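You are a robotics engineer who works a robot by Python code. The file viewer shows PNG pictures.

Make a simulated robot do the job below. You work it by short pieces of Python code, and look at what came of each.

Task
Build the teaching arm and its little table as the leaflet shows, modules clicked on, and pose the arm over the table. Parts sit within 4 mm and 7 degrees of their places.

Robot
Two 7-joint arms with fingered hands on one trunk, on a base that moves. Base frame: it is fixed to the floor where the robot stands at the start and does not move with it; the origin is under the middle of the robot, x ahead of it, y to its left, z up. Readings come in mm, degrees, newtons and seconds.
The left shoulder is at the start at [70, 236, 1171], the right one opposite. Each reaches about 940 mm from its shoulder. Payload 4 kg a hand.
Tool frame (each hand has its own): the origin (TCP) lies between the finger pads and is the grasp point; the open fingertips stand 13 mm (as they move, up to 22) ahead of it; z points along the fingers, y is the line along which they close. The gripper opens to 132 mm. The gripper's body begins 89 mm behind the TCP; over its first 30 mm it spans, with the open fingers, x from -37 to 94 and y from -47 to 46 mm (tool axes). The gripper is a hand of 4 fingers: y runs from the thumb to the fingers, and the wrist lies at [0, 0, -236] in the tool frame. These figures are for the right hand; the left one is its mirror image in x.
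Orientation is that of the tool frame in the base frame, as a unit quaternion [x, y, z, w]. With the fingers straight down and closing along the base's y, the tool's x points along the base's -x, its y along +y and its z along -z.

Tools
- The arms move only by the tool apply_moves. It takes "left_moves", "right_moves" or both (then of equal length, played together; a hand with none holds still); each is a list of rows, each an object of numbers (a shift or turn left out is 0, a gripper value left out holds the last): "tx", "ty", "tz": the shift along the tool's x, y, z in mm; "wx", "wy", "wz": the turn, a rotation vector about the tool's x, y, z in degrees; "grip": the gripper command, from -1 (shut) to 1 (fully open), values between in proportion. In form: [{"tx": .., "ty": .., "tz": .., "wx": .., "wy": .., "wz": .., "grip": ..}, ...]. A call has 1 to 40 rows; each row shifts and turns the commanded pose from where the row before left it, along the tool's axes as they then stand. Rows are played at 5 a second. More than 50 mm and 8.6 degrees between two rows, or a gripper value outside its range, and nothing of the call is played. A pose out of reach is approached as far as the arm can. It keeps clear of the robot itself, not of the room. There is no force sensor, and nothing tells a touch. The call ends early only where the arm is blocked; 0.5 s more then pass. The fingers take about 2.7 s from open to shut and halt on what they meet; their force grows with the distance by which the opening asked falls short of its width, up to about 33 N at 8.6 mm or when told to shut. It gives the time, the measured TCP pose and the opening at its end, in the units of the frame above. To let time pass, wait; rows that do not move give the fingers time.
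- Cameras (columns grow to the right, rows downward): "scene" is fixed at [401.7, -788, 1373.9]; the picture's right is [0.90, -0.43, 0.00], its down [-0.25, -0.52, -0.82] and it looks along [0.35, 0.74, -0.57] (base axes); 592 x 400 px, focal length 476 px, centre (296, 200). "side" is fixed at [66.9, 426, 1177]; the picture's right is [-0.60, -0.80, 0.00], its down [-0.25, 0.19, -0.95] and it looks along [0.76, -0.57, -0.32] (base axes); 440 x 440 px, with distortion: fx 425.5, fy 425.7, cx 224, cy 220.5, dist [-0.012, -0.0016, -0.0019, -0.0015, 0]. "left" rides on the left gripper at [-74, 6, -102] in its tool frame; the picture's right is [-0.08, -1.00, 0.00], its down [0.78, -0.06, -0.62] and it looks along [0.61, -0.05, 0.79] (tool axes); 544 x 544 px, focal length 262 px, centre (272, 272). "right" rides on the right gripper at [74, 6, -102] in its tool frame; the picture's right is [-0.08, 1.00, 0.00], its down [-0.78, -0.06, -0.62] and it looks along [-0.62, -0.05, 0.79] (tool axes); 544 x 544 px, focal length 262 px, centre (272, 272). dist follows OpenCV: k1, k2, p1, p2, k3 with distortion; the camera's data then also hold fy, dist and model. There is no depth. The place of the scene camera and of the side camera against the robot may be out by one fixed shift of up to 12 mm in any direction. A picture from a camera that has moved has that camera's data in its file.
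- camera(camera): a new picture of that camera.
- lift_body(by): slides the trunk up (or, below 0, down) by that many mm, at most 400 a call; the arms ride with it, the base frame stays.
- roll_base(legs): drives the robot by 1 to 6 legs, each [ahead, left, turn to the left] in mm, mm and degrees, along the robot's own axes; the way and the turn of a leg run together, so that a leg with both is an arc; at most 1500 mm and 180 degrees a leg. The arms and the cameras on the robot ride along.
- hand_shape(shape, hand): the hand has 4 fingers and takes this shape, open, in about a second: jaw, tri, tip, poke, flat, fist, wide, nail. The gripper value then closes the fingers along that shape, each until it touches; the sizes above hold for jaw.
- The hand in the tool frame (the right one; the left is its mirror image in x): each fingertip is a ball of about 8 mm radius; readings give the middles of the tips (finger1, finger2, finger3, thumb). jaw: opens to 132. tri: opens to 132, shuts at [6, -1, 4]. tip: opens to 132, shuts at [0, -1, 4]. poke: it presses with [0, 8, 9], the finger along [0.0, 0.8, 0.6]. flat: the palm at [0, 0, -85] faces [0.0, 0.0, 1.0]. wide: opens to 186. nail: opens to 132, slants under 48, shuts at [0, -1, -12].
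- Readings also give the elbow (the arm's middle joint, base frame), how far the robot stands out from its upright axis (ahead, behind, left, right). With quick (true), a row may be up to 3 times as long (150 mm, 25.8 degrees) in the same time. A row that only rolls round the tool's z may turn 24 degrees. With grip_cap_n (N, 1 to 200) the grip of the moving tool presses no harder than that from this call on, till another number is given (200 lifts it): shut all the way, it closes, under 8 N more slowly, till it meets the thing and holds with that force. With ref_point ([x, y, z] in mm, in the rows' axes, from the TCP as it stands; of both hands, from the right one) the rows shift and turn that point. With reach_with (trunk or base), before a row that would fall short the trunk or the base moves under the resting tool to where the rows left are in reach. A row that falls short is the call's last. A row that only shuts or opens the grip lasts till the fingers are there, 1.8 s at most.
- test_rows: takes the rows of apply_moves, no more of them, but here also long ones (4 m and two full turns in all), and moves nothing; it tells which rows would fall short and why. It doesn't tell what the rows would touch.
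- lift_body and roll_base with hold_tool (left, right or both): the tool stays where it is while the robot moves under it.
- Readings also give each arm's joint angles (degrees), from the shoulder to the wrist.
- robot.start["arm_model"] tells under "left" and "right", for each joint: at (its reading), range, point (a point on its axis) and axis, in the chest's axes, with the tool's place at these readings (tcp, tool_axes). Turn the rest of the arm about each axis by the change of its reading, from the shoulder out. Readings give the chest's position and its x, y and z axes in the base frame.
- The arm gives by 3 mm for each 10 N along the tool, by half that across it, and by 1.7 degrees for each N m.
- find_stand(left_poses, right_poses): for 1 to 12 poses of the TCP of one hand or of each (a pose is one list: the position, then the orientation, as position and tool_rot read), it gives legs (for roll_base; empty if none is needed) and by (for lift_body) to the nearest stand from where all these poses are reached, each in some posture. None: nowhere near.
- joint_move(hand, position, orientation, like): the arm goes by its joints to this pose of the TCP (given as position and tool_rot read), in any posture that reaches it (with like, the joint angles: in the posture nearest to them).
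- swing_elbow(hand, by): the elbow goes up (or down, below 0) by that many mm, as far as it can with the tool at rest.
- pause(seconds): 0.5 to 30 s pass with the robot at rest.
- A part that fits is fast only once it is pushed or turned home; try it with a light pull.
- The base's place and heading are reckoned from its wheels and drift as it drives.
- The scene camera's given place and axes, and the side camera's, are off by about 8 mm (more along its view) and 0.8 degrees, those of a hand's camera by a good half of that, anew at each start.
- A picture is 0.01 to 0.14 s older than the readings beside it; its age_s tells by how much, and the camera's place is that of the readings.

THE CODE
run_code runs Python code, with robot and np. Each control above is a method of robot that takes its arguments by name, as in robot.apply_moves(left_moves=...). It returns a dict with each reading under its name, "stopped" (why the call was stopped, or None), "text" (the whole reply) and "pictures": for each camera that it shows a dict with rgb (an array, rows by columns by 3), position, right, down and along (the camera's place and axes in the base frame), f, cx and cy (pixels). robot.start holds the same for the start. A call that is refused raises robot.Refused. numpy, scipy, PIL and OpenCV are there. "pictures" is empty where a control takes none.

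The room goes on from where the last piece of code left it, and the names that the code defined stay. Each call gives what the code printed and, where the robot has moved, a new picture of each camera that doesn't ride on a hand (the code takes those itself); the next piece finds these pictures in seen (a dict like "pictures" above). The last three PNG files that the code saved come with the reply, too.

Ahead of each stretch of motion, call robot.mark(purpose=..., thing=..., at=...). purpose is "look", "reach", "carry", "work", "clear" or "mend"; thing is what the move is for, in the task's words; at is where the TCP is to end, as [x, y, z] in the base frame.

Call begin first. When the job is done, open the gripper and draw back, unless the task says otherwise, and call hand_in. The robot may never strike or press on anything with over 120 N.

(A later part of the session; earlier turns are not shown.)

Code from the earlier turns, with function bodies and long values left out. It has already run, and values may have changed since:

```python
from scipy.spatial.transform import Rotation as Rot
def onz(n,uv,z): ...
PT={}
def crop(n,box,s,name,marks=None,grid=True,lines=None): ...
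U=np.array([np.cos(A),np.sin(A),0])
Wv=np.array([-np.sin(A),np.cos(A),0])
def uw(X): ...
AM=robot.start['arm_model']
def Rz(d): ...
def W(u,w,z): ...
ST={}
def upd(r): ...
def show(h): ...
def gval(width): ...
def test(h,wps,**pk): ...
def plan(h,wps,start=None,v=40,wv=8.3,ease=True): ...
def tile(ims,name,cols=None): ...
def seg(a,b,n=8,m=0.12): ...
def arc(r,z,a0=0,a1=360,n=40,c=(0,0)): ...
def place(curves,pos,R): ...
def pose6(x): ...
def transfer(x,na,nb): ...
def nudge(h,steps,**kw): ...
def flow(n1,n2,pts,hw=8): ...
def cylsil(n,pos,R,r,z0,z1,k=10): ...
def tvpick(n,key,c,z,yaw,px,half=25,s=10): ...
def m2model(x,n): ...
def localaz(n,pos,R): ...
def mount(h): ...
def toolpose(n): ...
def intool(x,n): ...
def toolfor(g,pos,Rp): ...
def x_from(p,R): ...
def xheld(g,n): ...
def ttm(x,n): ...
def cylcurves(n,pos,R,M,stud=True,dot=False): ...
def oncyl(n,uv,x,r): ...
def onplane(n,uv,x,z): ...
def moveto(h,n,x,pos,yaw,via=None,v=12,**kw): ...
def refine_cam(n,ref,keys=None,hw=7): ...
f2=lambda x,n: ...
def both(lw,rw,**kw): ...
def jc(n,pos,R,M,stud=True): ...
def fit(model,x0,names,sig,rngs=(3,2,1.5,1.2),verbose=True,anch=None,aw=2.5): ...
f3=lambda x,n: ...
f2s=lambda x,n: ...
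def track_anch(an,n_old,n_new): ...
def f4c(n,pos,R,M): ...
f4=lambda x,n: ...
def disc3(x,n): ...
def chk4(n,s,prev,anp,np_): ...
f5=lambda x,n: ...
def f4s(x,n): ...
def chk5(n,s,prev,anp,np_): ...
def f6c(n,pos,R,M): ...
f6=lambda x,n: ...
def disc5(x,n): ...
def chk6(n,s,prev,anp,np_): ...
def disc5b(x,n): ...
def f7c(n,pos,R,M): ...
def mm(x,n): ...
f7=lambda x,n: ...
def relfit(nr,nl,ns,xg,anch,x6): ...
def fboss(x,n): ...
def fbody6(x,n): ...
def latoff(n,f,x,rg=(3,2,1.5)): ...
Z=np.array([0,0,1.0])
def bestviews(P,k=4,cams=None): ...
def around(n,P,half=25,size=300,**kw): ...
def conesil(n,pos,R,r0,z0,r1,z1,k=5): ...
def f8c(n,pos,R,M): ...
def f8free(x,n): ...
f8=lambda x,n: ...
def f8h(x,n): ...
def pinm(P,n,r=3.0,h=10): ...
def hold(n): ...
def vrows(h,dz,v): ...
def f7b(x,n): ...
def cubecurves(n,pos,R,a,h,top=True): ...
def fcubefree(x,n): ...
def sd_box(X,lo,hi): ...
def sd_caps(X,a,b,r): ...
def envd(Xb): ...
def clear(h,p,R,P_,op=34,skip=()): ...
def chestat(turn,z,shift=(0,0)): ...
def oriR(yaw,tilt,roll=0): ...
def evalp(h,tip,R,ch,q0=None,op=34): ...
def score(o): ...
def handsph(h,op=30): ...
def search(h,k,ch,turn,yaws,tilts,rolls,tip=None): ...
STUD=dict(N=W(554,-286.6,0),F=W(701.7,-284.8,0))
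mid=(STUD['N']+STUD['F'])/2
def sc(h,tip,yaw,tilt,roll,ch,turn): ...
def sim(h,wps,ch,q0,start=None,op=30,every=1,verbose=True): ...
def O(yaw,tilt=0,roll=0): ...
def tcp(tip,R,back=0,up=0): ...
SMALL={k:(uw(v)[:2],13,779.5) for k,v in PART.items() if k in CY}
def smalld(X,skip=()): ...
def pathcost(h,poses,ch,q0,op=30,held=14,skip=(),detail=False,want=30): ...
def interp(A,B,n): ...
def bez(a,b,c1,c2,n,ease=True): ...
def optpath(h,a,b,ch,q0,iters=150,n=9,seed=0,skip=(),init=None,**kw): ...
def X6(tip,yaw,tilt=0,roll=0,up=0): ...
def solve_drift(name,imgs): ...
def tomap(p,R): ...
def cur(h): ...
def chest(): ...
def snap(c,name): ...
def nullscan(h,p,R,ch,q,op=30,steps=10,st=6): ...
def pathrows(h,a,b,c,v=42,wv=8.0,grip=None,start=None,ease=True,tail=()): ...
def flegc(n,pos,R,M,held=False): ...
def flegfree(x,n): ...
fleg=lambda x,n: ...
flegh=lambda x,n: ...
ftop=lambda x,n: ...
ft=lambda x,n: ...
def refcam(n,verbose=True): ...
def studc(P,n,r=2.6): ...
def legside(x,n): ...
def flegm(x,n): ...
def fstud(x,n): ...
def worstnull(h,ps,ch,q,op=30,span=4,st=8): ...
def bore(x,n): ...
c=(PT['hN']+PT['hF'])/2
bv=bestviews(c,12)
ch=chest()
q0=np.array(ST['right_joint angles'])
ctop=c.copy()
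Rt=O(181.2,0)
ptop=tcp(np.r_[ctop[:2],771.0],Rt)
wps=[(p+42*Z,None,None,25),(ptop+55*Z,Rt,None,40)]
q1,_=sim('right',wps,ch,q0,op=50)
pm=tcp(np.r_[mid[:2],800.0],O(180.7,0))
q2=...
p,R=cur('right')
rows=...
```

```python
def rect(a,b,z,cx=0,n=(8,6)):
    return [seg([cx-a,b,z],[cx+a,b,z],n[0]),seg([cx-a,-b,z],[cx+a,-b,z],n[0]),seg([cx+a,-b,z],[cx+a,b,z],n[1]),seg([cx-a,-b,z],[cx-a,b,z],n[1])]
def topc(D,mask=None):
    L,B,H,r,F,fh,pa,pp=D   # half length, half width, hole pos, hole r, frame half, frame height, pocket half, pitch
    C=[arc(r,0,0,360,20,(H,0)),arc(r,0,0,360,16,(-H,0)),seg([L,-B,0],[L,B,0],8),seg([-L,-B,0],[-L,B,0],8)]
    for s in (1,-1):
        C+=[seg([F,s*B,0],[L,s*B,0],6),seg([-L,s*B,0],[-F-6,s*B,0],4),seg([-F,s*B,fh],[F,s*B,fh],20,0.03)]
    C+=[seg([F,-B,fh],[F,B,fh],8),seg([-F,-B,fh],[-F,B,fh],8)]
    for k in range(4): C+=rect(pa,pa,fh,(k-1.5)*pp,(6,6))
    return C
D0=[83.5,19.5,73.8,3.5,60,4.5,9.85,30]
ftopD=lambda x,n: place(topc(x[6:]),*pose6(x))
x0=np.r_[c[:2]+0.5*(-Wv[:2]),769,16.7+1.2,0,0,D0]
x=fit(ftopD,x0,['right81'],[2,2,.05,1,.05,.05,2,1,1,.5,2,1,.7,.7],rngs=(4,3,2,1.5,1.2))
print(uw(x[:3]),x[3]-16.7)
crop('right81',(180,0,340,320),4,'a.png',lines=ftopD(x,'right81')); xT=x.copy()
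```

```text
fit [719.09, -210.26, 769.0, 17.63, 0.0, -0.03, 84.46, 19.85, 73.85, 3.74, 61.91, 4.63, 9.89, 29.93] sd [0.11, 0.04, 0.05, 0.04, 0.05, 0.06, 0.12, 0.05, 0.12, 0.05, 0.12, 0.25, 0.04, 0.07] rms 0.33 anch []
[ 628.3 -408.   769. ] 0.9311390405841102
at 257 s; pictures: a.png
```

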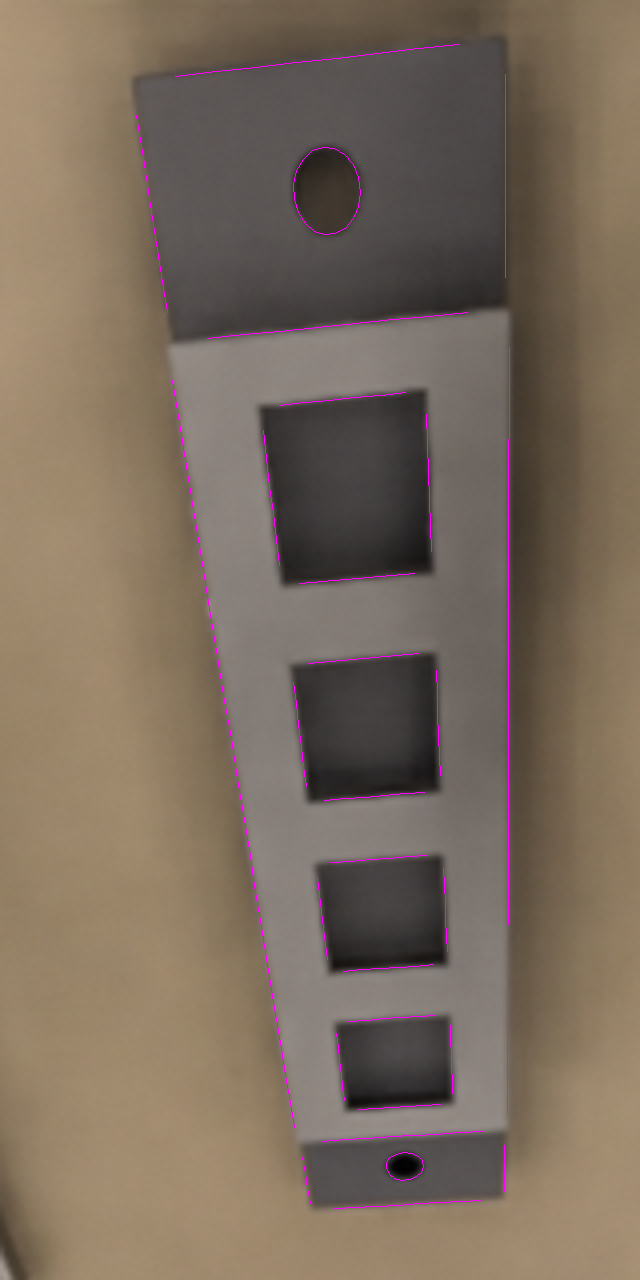

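```python
DT=xT[6:].copy(); ftopm=lambda x,n: place(topc(DT),*pose6(x))
Rt=oriR(xT[3]+180,0,0); pg=np.r_[xT[:2],776.8]+Rt[:,1]*0.8
robot.mark(purpose='reach',thing='table top',at=pg.round(1).tolist())
p,R=cur('right')
rows,_=plan('right',[(pg+32*Z,Rt,gval(95),18),(pg+20*Z,Rt,gval(75),12),(pg+10*Z,Rt,gval(58),10),(pg+3*Z,Rt,gval(56),7),(pg,Rt,gval(56),3)],ease=False)
r=upd(robot.apply_moves(right_moves=rows+hold(1))); show('right')
snap('right','right82'); snap('side','side99'); snap('scene','scene49')
x=fit(ftopm,xT[:6],['right82'],[1,1,1,1,.5,.5]); print(uw(x[:3]),intool(x,'right82')[0])
tile([crop('right82',(100,0,444,344),2,None,lines=ftopm(x,'right82')),around('side99',c,70,688),around('scene49',c,70,688)],'a.png',2)
```

```text
right t 259.0 stopped None uw [ 628.  -407.9  775.6] yaw/tilt/roll [-162.12, 0.2, 0.2] w 61.5 
  q [87.5, 49.8, -124.2, 127.9, -61.1, -22.5, -91.9] elbow [ 679.5 -654.2 1220.2] chest z 1250.9 
  tips [[23.0, 36.8, 4.5], [-0.3, 36.9, 5.2], [-23.0, 37.6, 4.9], [0.1, -42.2, 3.5]]
fit [721.02, -210.05, 769.7, 17.67, -0.03, -0.05] sd [0.03, 0.03, 0.07, 0.03, 0.28, 0.12] rms 0.37 anch []
[ 630.2 -408.4  769.7] [ 1.6 -0.2  6.4]
at 259 s; pictures: scene, side, a.png
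```

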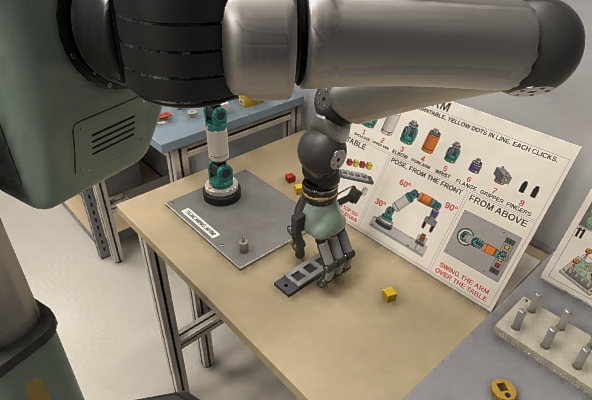

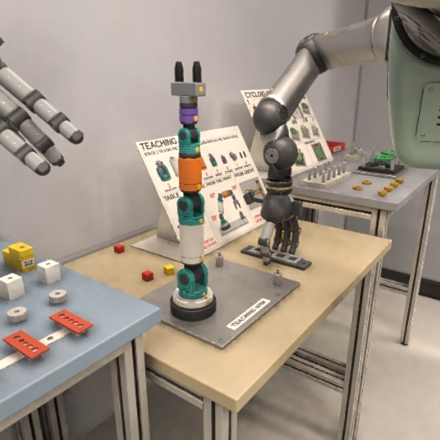

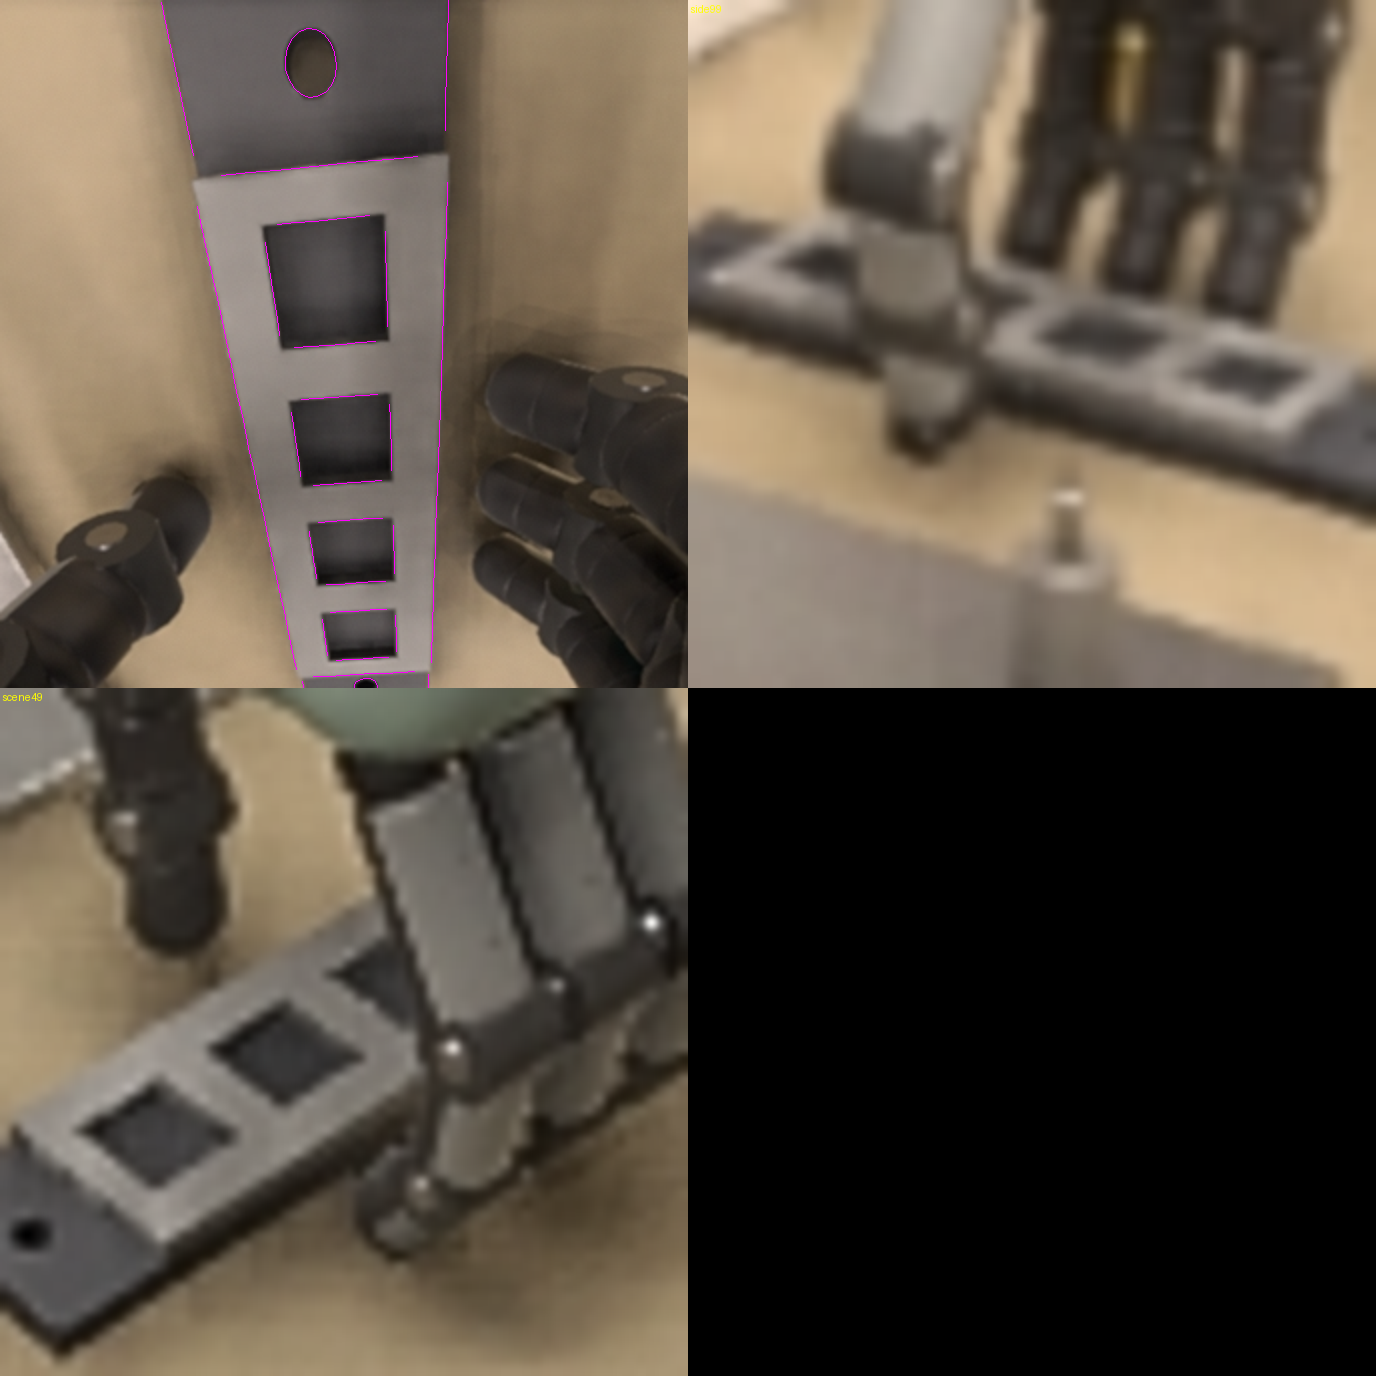

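```python
r=upd(robot.apply_moves(right_moves=[dict(grip=gval(30))],grip_cap_n=15)); show('right')
snap('right','right83'); x=fit(ftopm,x,['right83'],[1,1,1,1,1,1]); print(uw(x[:3]),intool(x,'right83')[0])
crop('right83',(100,0,444,400),2,'a.png',lines=ftopm(x,'right83'))
```

```text
right t 260.5 stopped None uw [ 628.2 -408.4  775.8] yaw/tilt/roll [-162.12, 0.2, 0.2] w 36.0 
  q [87.6, 49.9, -124.2, 127.9, -61.1, -22.5, -91.9] elbow [ 677.5 -653.  1220.5] chest z 1250.9 
  tips [[23.7, 24.4, 5.0], [0.3, 25.3, 5.4], [-23.2, 25.1, 5.3], [-0.1, -27.9, 2.7]]
fit [721.05, -209.95, 770.02, 17.58, 0.45, 0.0] sd [0.03, 0.03, 0.07, 0.03, 0.33, 0.13] rms 0.37 anch []
[ 630.3 -408.3  770. ] [ 1.5 -0.7  6.2]
at 260 s; pictures: scene, side, a.png
```

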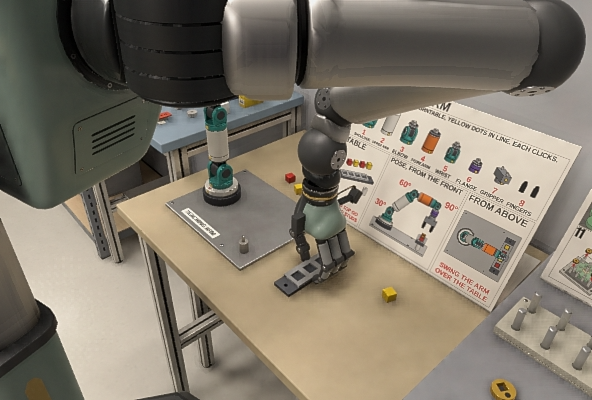

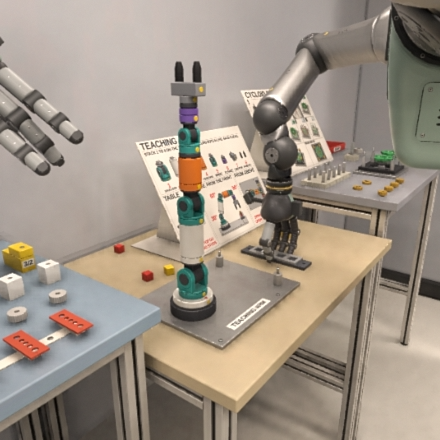

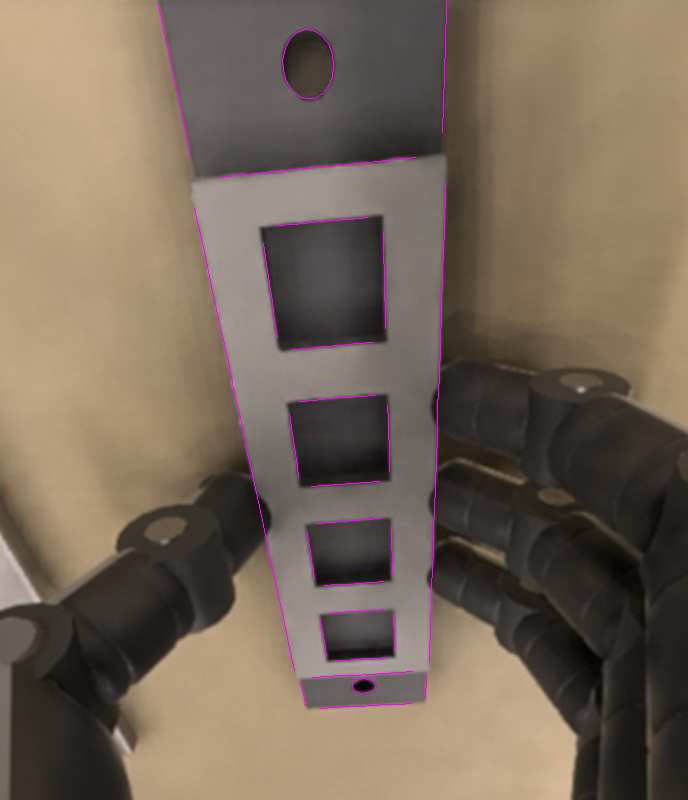

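```python
g=intool(x,'right83'); yawS=17.4
midS=(STUD['N']+STUD['F'])/2
pt,Rp=toolfor(g,np.r_[midS[:2],818]-32*Wv,Rz(yawS))
robot.mark(purpose='carry',thing='table top',at=(pt+32*Wv).round(1).tolist())
p,R=cur('right')
rows,_=plan('right',[(p+5*Z,None,None,5),(p+25*Z+4*Wv,None,None,12),(p+45*Z+35*Wv,Rp,None,22),(pt,Rp,None,22)])
r=upd(robot.apply_moves(right_moves=rows+hold(1))); show('right')
snap('right','right84'); snap('left','left84'); snap('side','side100'); snap('scene','scene50')
x=fit(ftopm,xheld(g,'right84'),['right84'],[1,1,1,1,1,1]); print(uw(x[:3]),intool(x,'right84')[0])
crop('right84',(0,0,544,544),2,'a.png',lines=ftopm(x,'right84')+studc(STUD['N'],'right84')+studc(STUD['F'],'right84'))
tile([around(n,np.r_[midS[:2],800],110,700) for n in ('left84','side100')],'b.png')
```

```text
right t 262.7 stopped None uw [ 624.9 -317.2  823.7] yaw/tilt/roll [-162.12, -0.33, 0.52] w 35.7 
  q [91.0, 33.7, -116.9, 127.1, -68.5, -15.1, -74.1] elbow [ 715.3 -556.8 1244.8] chest z 1255.2 
  tips [[23.7, 24.4, 5.0], [0.3, 25.3, 5.4], [-23.2, 25.1, 5.3], [-0.1, -27.9, 2.7]]
fit [690.87, -124.46, 816.84, 17.54, 0.4, -0.17] sd [0.03, 0.03, 0.07, 0.03, 0.32, 0.12] rms 0.38 anch []
[ 626.  -317.7  816.8] [ 1.6 -0.7  6.3]
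at 263 s; pictures: scene, side, a.png, b.png
```

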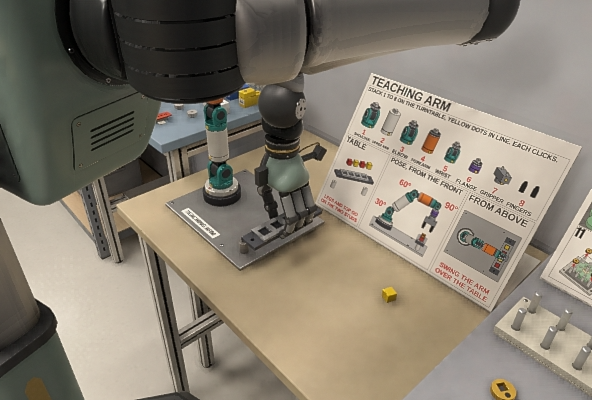

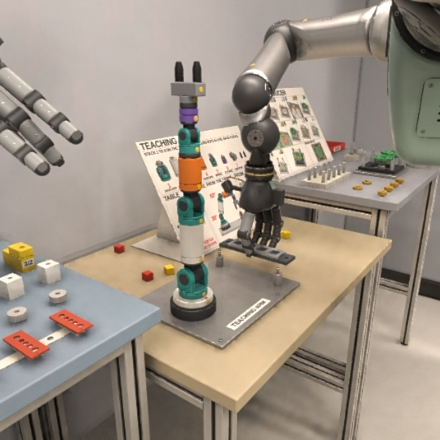

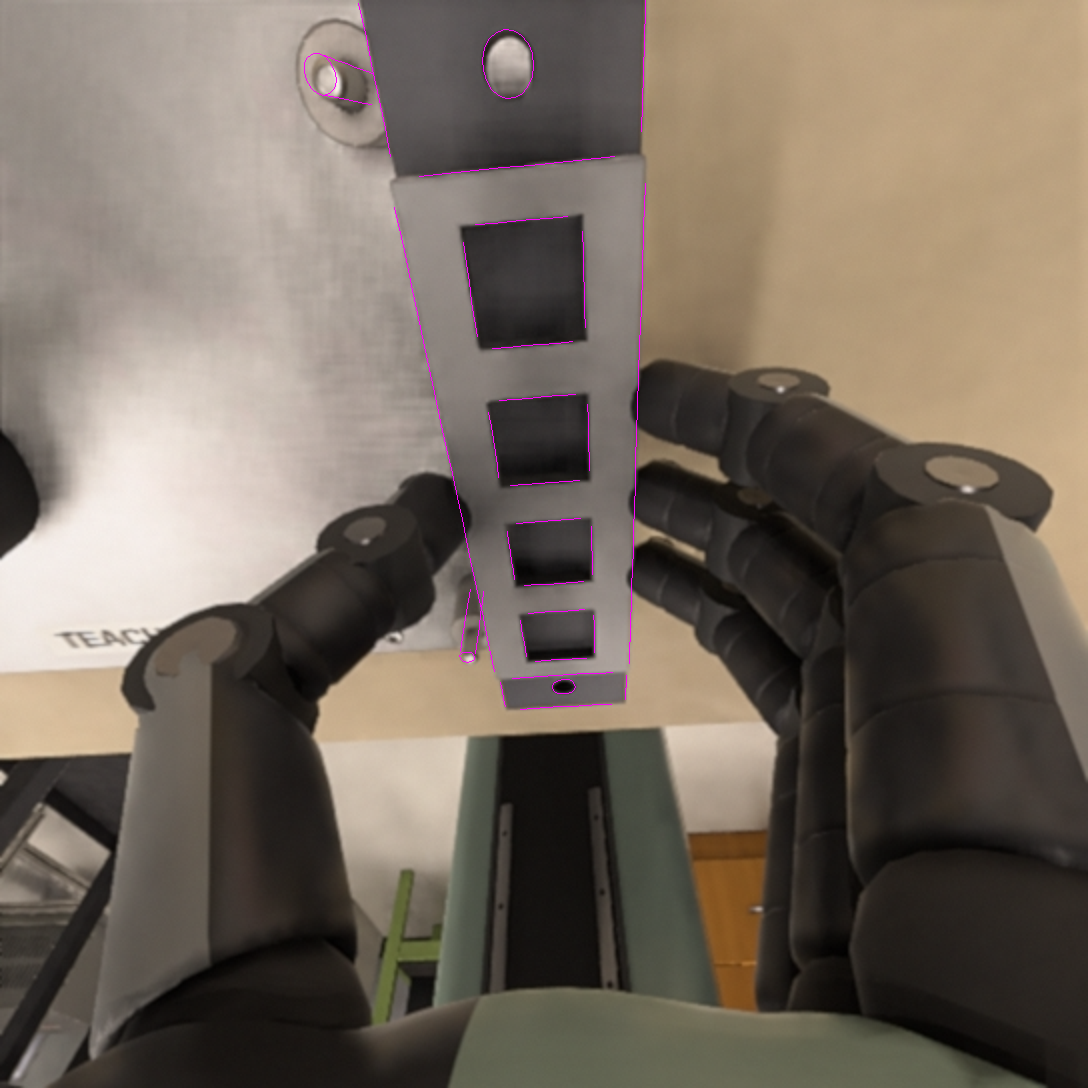

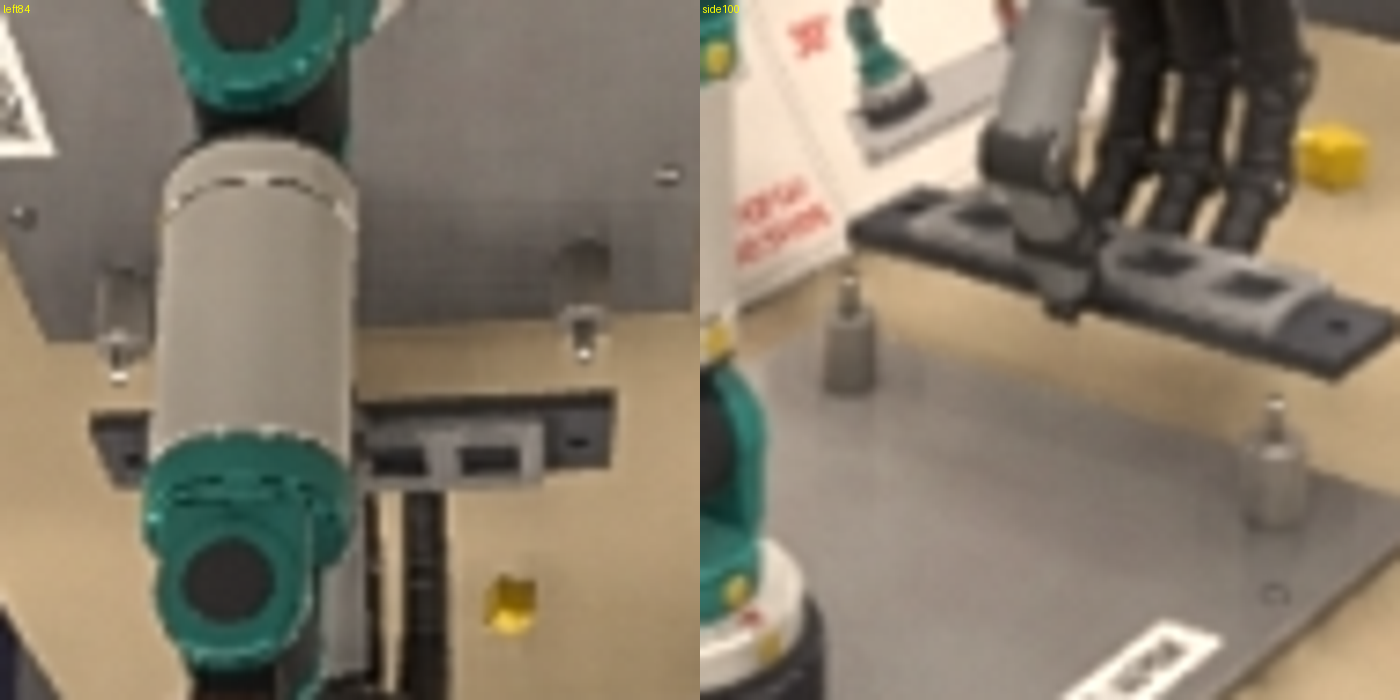

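```python
n='right84'
bF=(140,5,200,75); bN=(215,295,255,341)
tile([crop(n,bF,12,None,marks=[np.r_[STUD['F'][:2],804]]),crop(n,bN,18,None,marks=[np.r_[STUD['N'][:2],804]])],'a.png')
```

```text
at 263 s; pictures: a.png
```

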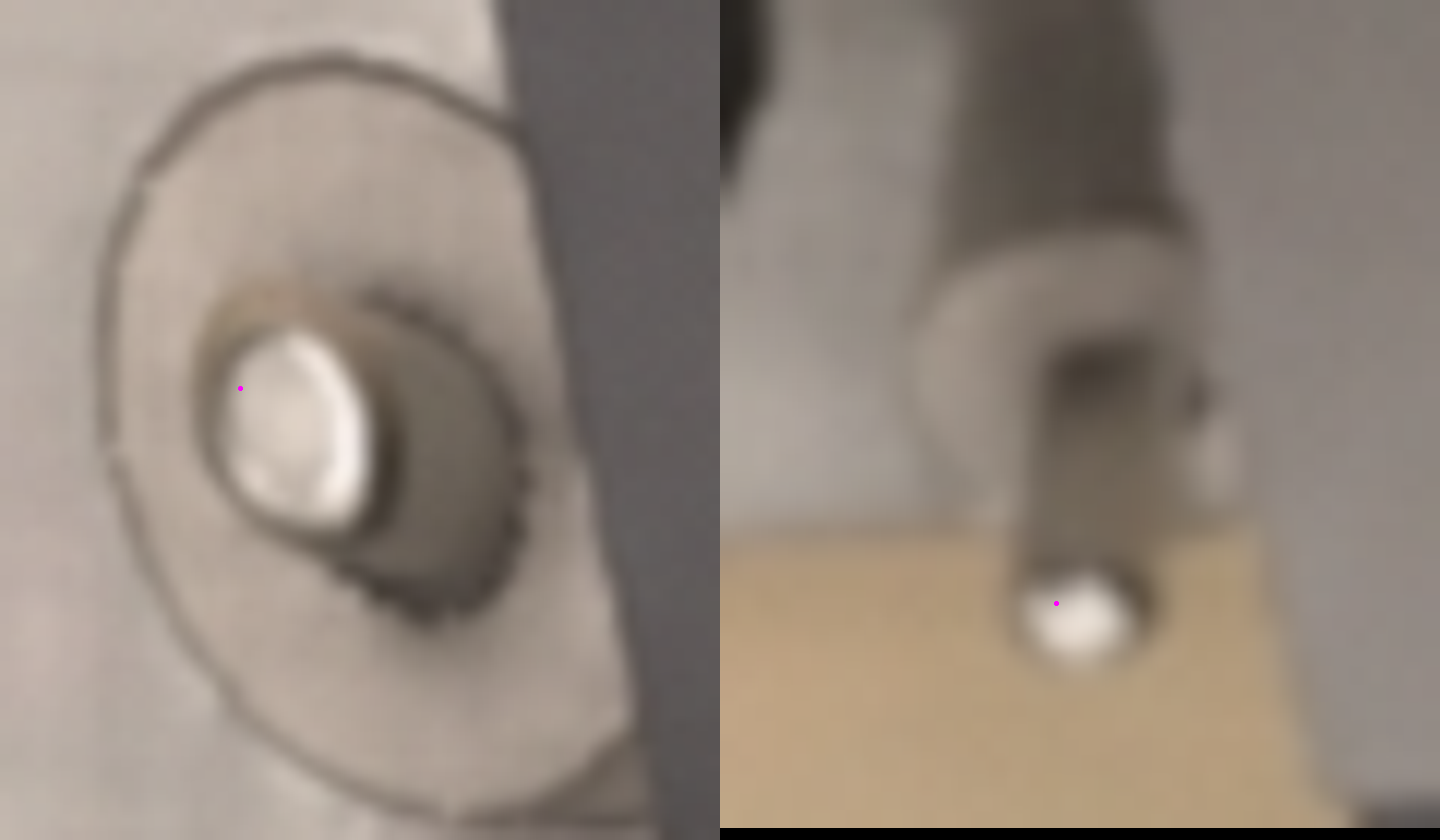

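```python
uF=np.array([140+285/12,5+425/12]); uN=np.array([215+360/18,295+622/18])
for z in (802,803,804,805):
    a=onz(n,uN,z); b=onz(n,uF,z); print(z,uw(a),uw(b),np.linalg.norm(a-b).round(2),np.degrees(np.arctan2(*(b-a)[1::-1])).round(2))
print(x, uw(PT['sNt']),uw(PT['sFt']))
```

```text
802 [ 550.5 -286.8  802. ] [ 701.  -285.2  802. ] 150.54 17.3
803 [ 551.7 -287.   803. ] [ 701.  -285.5  803. ] 149.27 17.3
804 [ 552.9 -287.3  804. ] [ 700.9 -285.8  804. ] 148.01 17.3
805 [ 554.1 -287.6  805. ] [ 700.8 -286.1  805. ] 146.74 17.3
[ 690.9 -124.5  816.8   17.5    0.4   -0.2] [ 554.1 -286.5  804.1] [ 701.6 -284.8  804.1]
at 263 s; pictures: none, as the robot has not moved
```

```python
a=onz(n,uN,804.2); b=onz(n,uF,804.2); m84=(a+b)/2
r=moveto('right',n,x,np.r_[m84[:2],813.2],17.3,via=[np.r_[m84[:2],815.5]-9*Wv],v=12,quiet=True)
r=upd(robot.apply_moves(right_moves=hold(1))); show('right')
g=intool(x,n)
snap('right','right85'); snap('left','left85'); snap('side','side101'); snap('scene','scene51')
x5=fit(ftopm,xheld(g,'right85'),['right85'],[1,1,1,1,1,1]); print(uw(x5[:3]),intool(x5,'right85')[0])
p5,R5=pose6(x5); hF=p5+R5@[DT[2],0,0]; hN=p5+R5@[-DT[2],0,0]
tile([crop('right85',(225,2,285,62),10,None,marks=[hF-9*Z],lines=[place([arc(DT[3],-7,0,360,30,(DT[2],0))],p5,R5)[0]]),crop('right85',(0,0,544,544),600/544,None),around('left85',hN-7*Z,25,600),around('left85',hF-7*Z,25,600),around('side101',hN-7*Z,30,600),around('scene51',hN-7*Z,30,600)],'a.png',3)
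```

```text
right t 264.1 stopped None uw [ 627.8 -286.6  820.1] yaw/tilt/roll [-162.47, 0.21, 1.01] w 35.7 
  q [90.0, 28.2, -115.2, 122.8, -69.1, -13.1, -72.1] elbow [ 720.8 -525.  1242.7] chest z 1255.2 
  tips [[23.7, 24.4, 5.0], [0.3, 25.3, 5.4], [-23.2, 25.1, 5.3], [-0.1, -27.9, 2.7]]
fit [684.32, -93.44, 814.32, 17.29, -0.1, 0.21] sd [0.03, 0.03, 0.07, 0.03, 0.33, 0.13] rms 0.36 anch []
[ 628.6 -286.1  814.3] [ 1.5 -0.7  6.3]
at 264 s; pictures: scene, side, a.png
```

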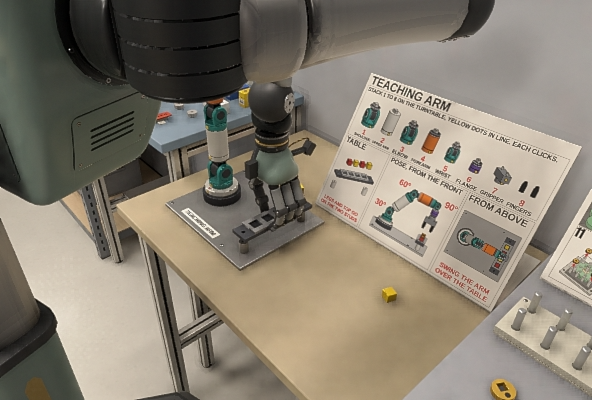

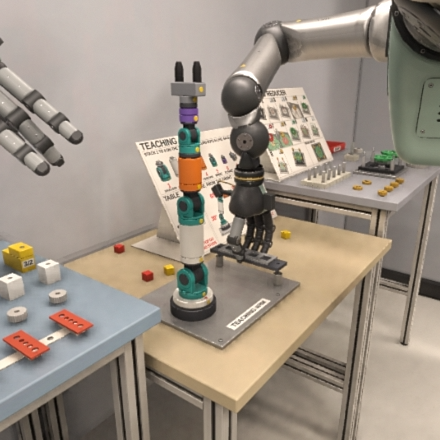

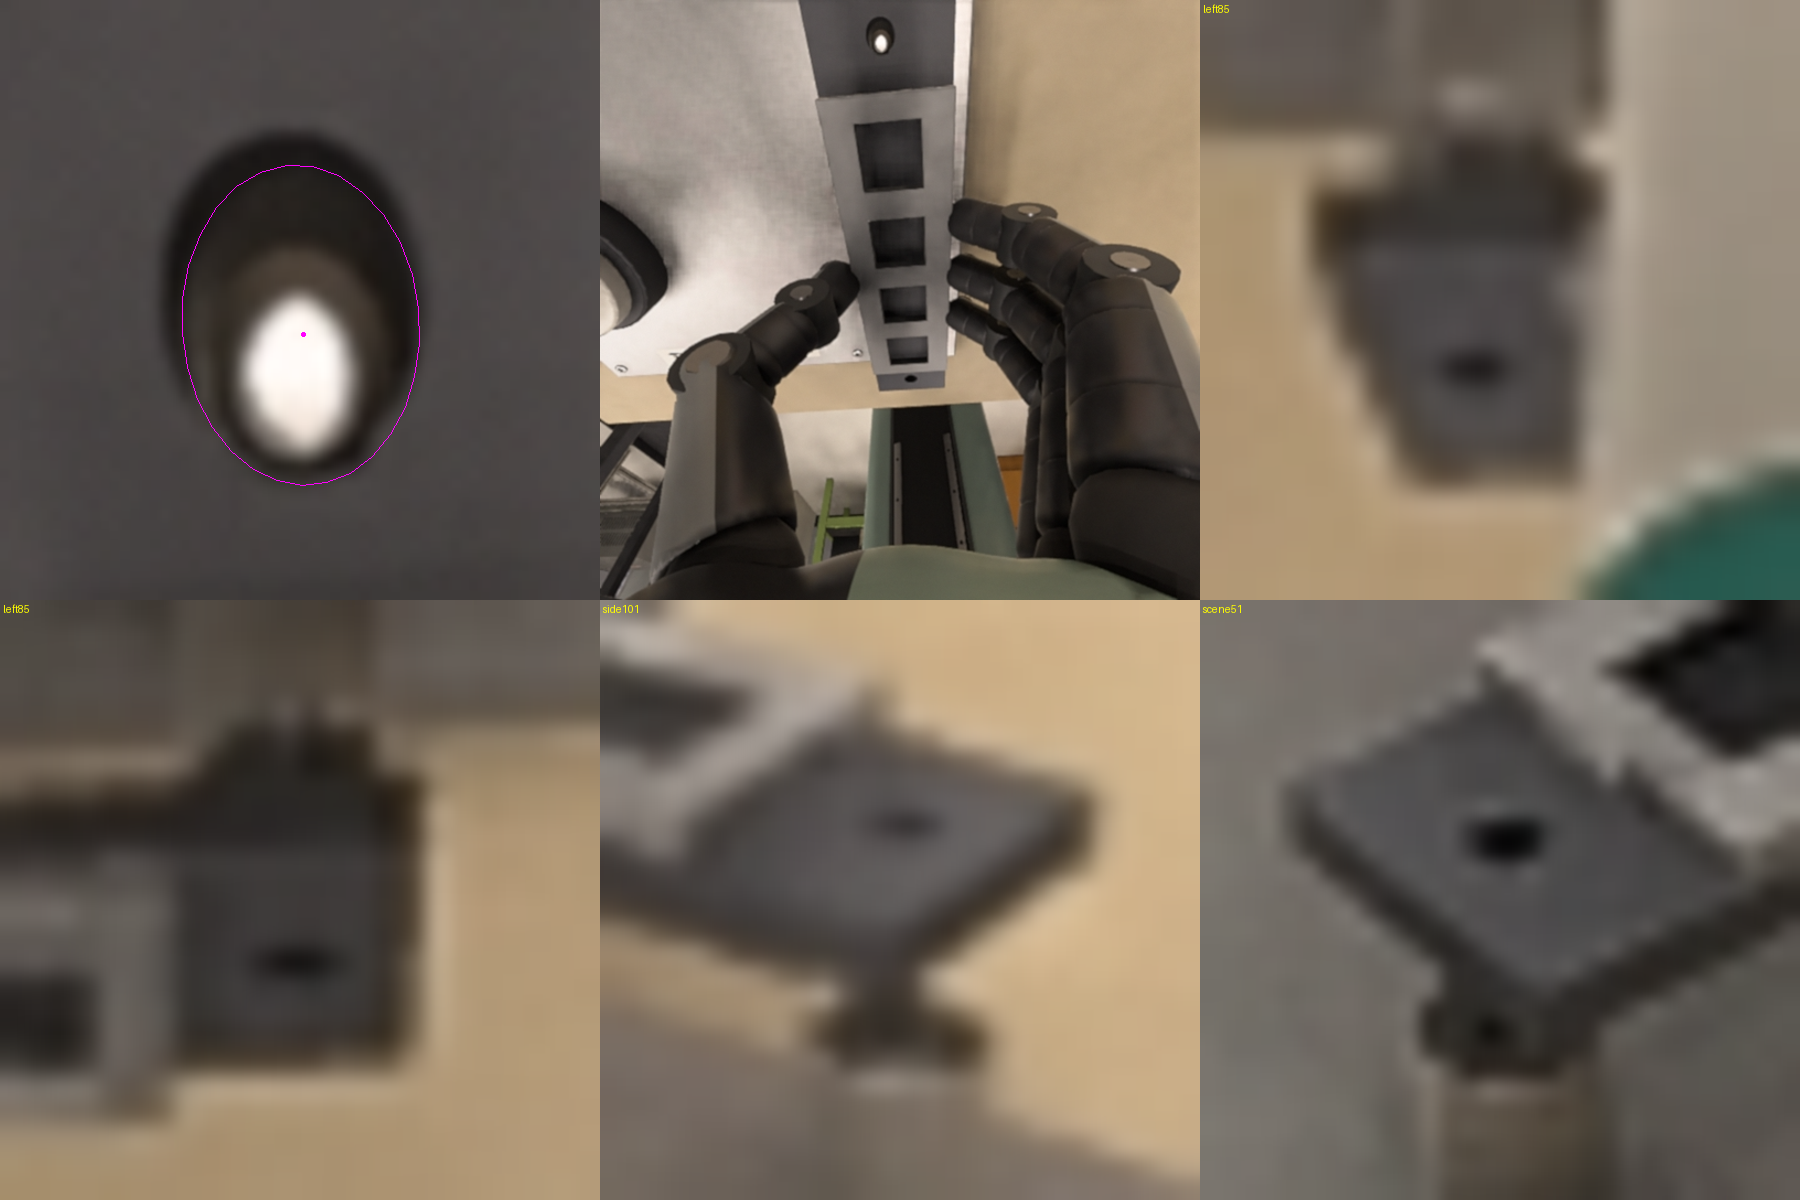

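```python
p,R=cur('right')
d=-0.9*U+0.1*Wv
rows,_=plan('right',[(p+d-1.5*Z,None,None,3),(p+d-8*Z,None,None,2.3)],ease=False)
r=upd(robot.apply_moves(right_moves=rows+hold(1))); show('right')
snap('right','right86'); snap('left','left86'); snap('side','side102'); snap('scene','scene52')
x6=fit(ftopm,xheld(g,'right86'),['right86'],[1,1,1,1,1,1]); print(uw(x6[:3]),intool(x6,'right86')[0], np.degrees(Rot.from_matrix(g[1].T@intool(x6,'right86')[1]).as_rotvec()))
p5,R5=pose6(x6); hF=p5+R5@[DT[2],0,0]; hN=p5+R5@[-DT[2],0,0]
tile([crop('right86',(225,2,285,62),10,None),crop('right86',(262,324,302,364),15,None),around('left86',hN-7*Z,25,600),around('left86',hF-7*Z,25,600),around('side102',hN-7*Z,30,600),around('scene52',hN-7*Z,30,600)],'a.png',3)
```

```text
right t 265.2 stopped None uw [ 626.  -287.   813.5] yaw/tilt/roll [-162.47, 0.21, 1.01] w 35.7 
  q [89.1, 28.0, -115.7, 122.1, -68.6, -14.0, -72.5] elbow [ 718.1 -522.1 1235.6] chest z 1255.2 
  tips [[23.7, 24.4, 5.0], [0.3, 25.3, 5.4], [-23.2, 25.1, 5.3], [-0.1, -27.9, 2.7]]
fit [683.47, -93.96, 806.47, 17.2, -0.02, 0.17] sd [0.03, 0.03, 0.07, 0.03, 0.33, 0.12] rms 0.36 anch []
[ 627.6 -286.4  806.5] [ 1.6 -0.8  6.4] [ 0.2 -0.  -0. ]
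at 265 s; pictures: scene, side, a.png
```

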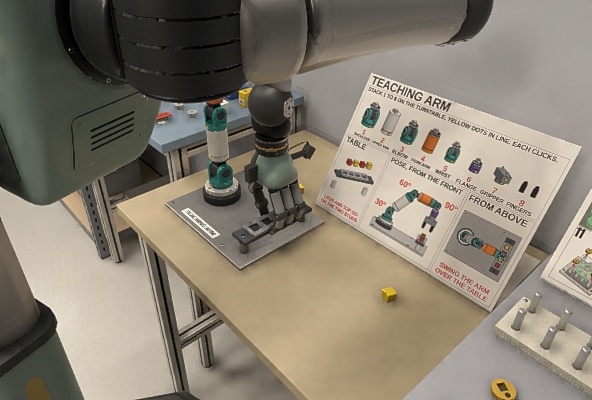

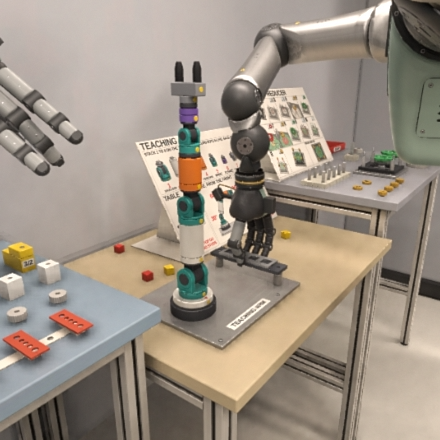

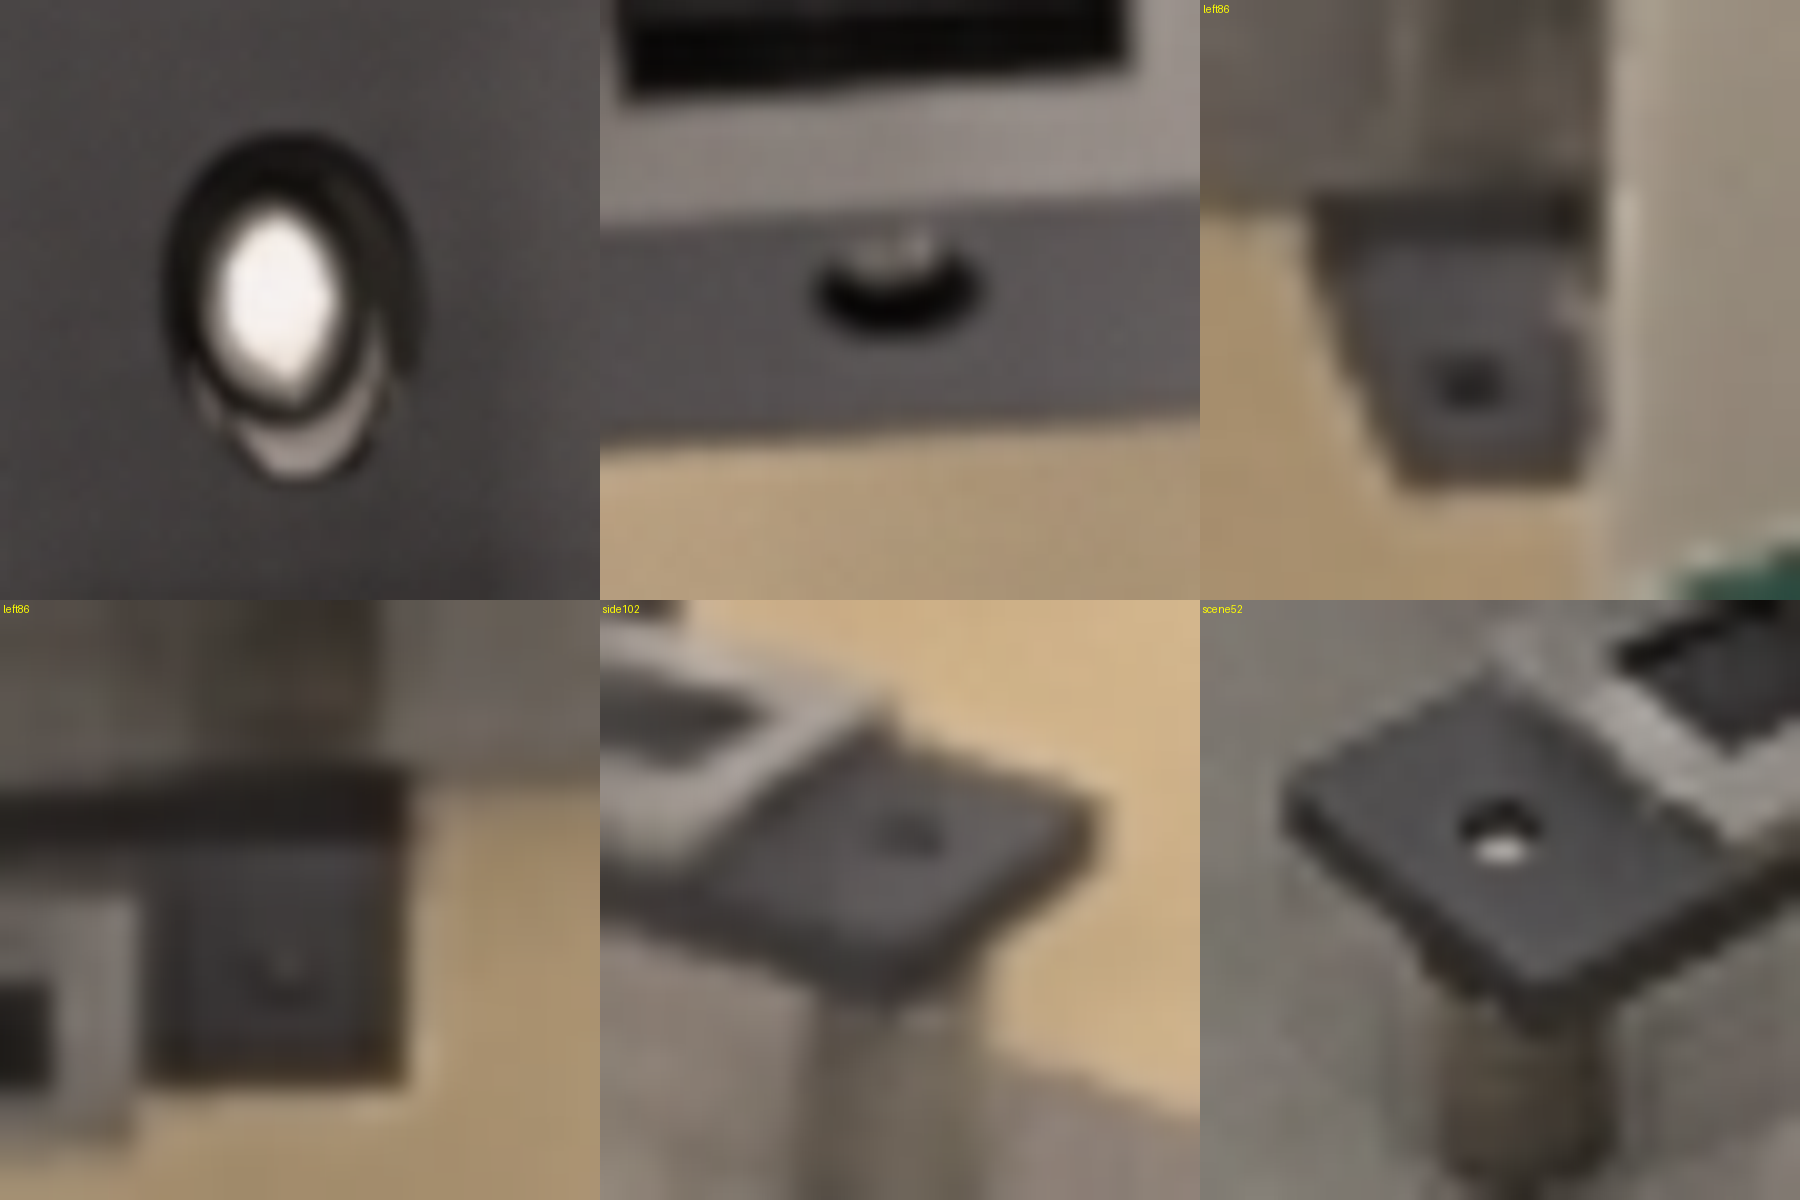

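```python
p,R=cur('right')
rows,_=plan('right',[(p-6.5*Z+0.2*Wv,None,None,3.3),(p-9.3*Z+0.2*Wv,None,None,1.5)],ease=False)
r=upd(robot.apply_moves(right_moves=rows+hold(1))); show('right')
snap('right','right87'); snap('left','left87'); snap('side','side103'); snap('scene','scene53')
x7=fit(ftopm,xheld(g,'right87'),['right87'],[1,1,1,1,1,1]); print(uw(x7[:3]),intool(x7,'right87')[0], np.degrees(Rot.from_matrix(g[1].T@intool(x7,'right87')[1]).as_rotvec()))
p5,R5=pose6(x7); hF=p5+R5@[DT[2],0,0]; hN=p5+R5@[-DT[2],0,0]
tile([crop('right87',(225,2,285,62),10,None),crop('right87',(262,324,302,364),15,None),around('left87',hN-7*Z,25,600),around('side103',hF-7*Z,30,600),around('side103',hN-7*Z,30,600),around('scene53',hN-7*Z,30,600)],'a.png',3)
```

```text
right t 266.3 stopped None uw [ 626.7 -286.6  806.3] yaw/tilt/roll [-162.48, 0.08, 0.92] w 35.8 
  q [89.4, 27.6, -117.0, 121.7, -67.2, -14.3, -72.9] elbow [ 719.3 -518.5 1234.6] chest z 1253.9 
  tips [[23.7, 24.4, 5.0], [0.3, 25.3, 5.4], [-23.3, 23.6, 4.9], [-0.1, -27.9, 2.7]]
fit [683.91, -93.72, 800.32, 17.13, -0.01, -0.06] sd [0.03, 0.03, 0.08, 0.03, 0.33, 0.13] rms 0.39 anch []
[ 628.1 -286.3  800.3] [ 1.5 -0.8  5.3] [ 0.1 -0.1 -0.1]
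at 266 s; pictures: scene, side, a.png
```

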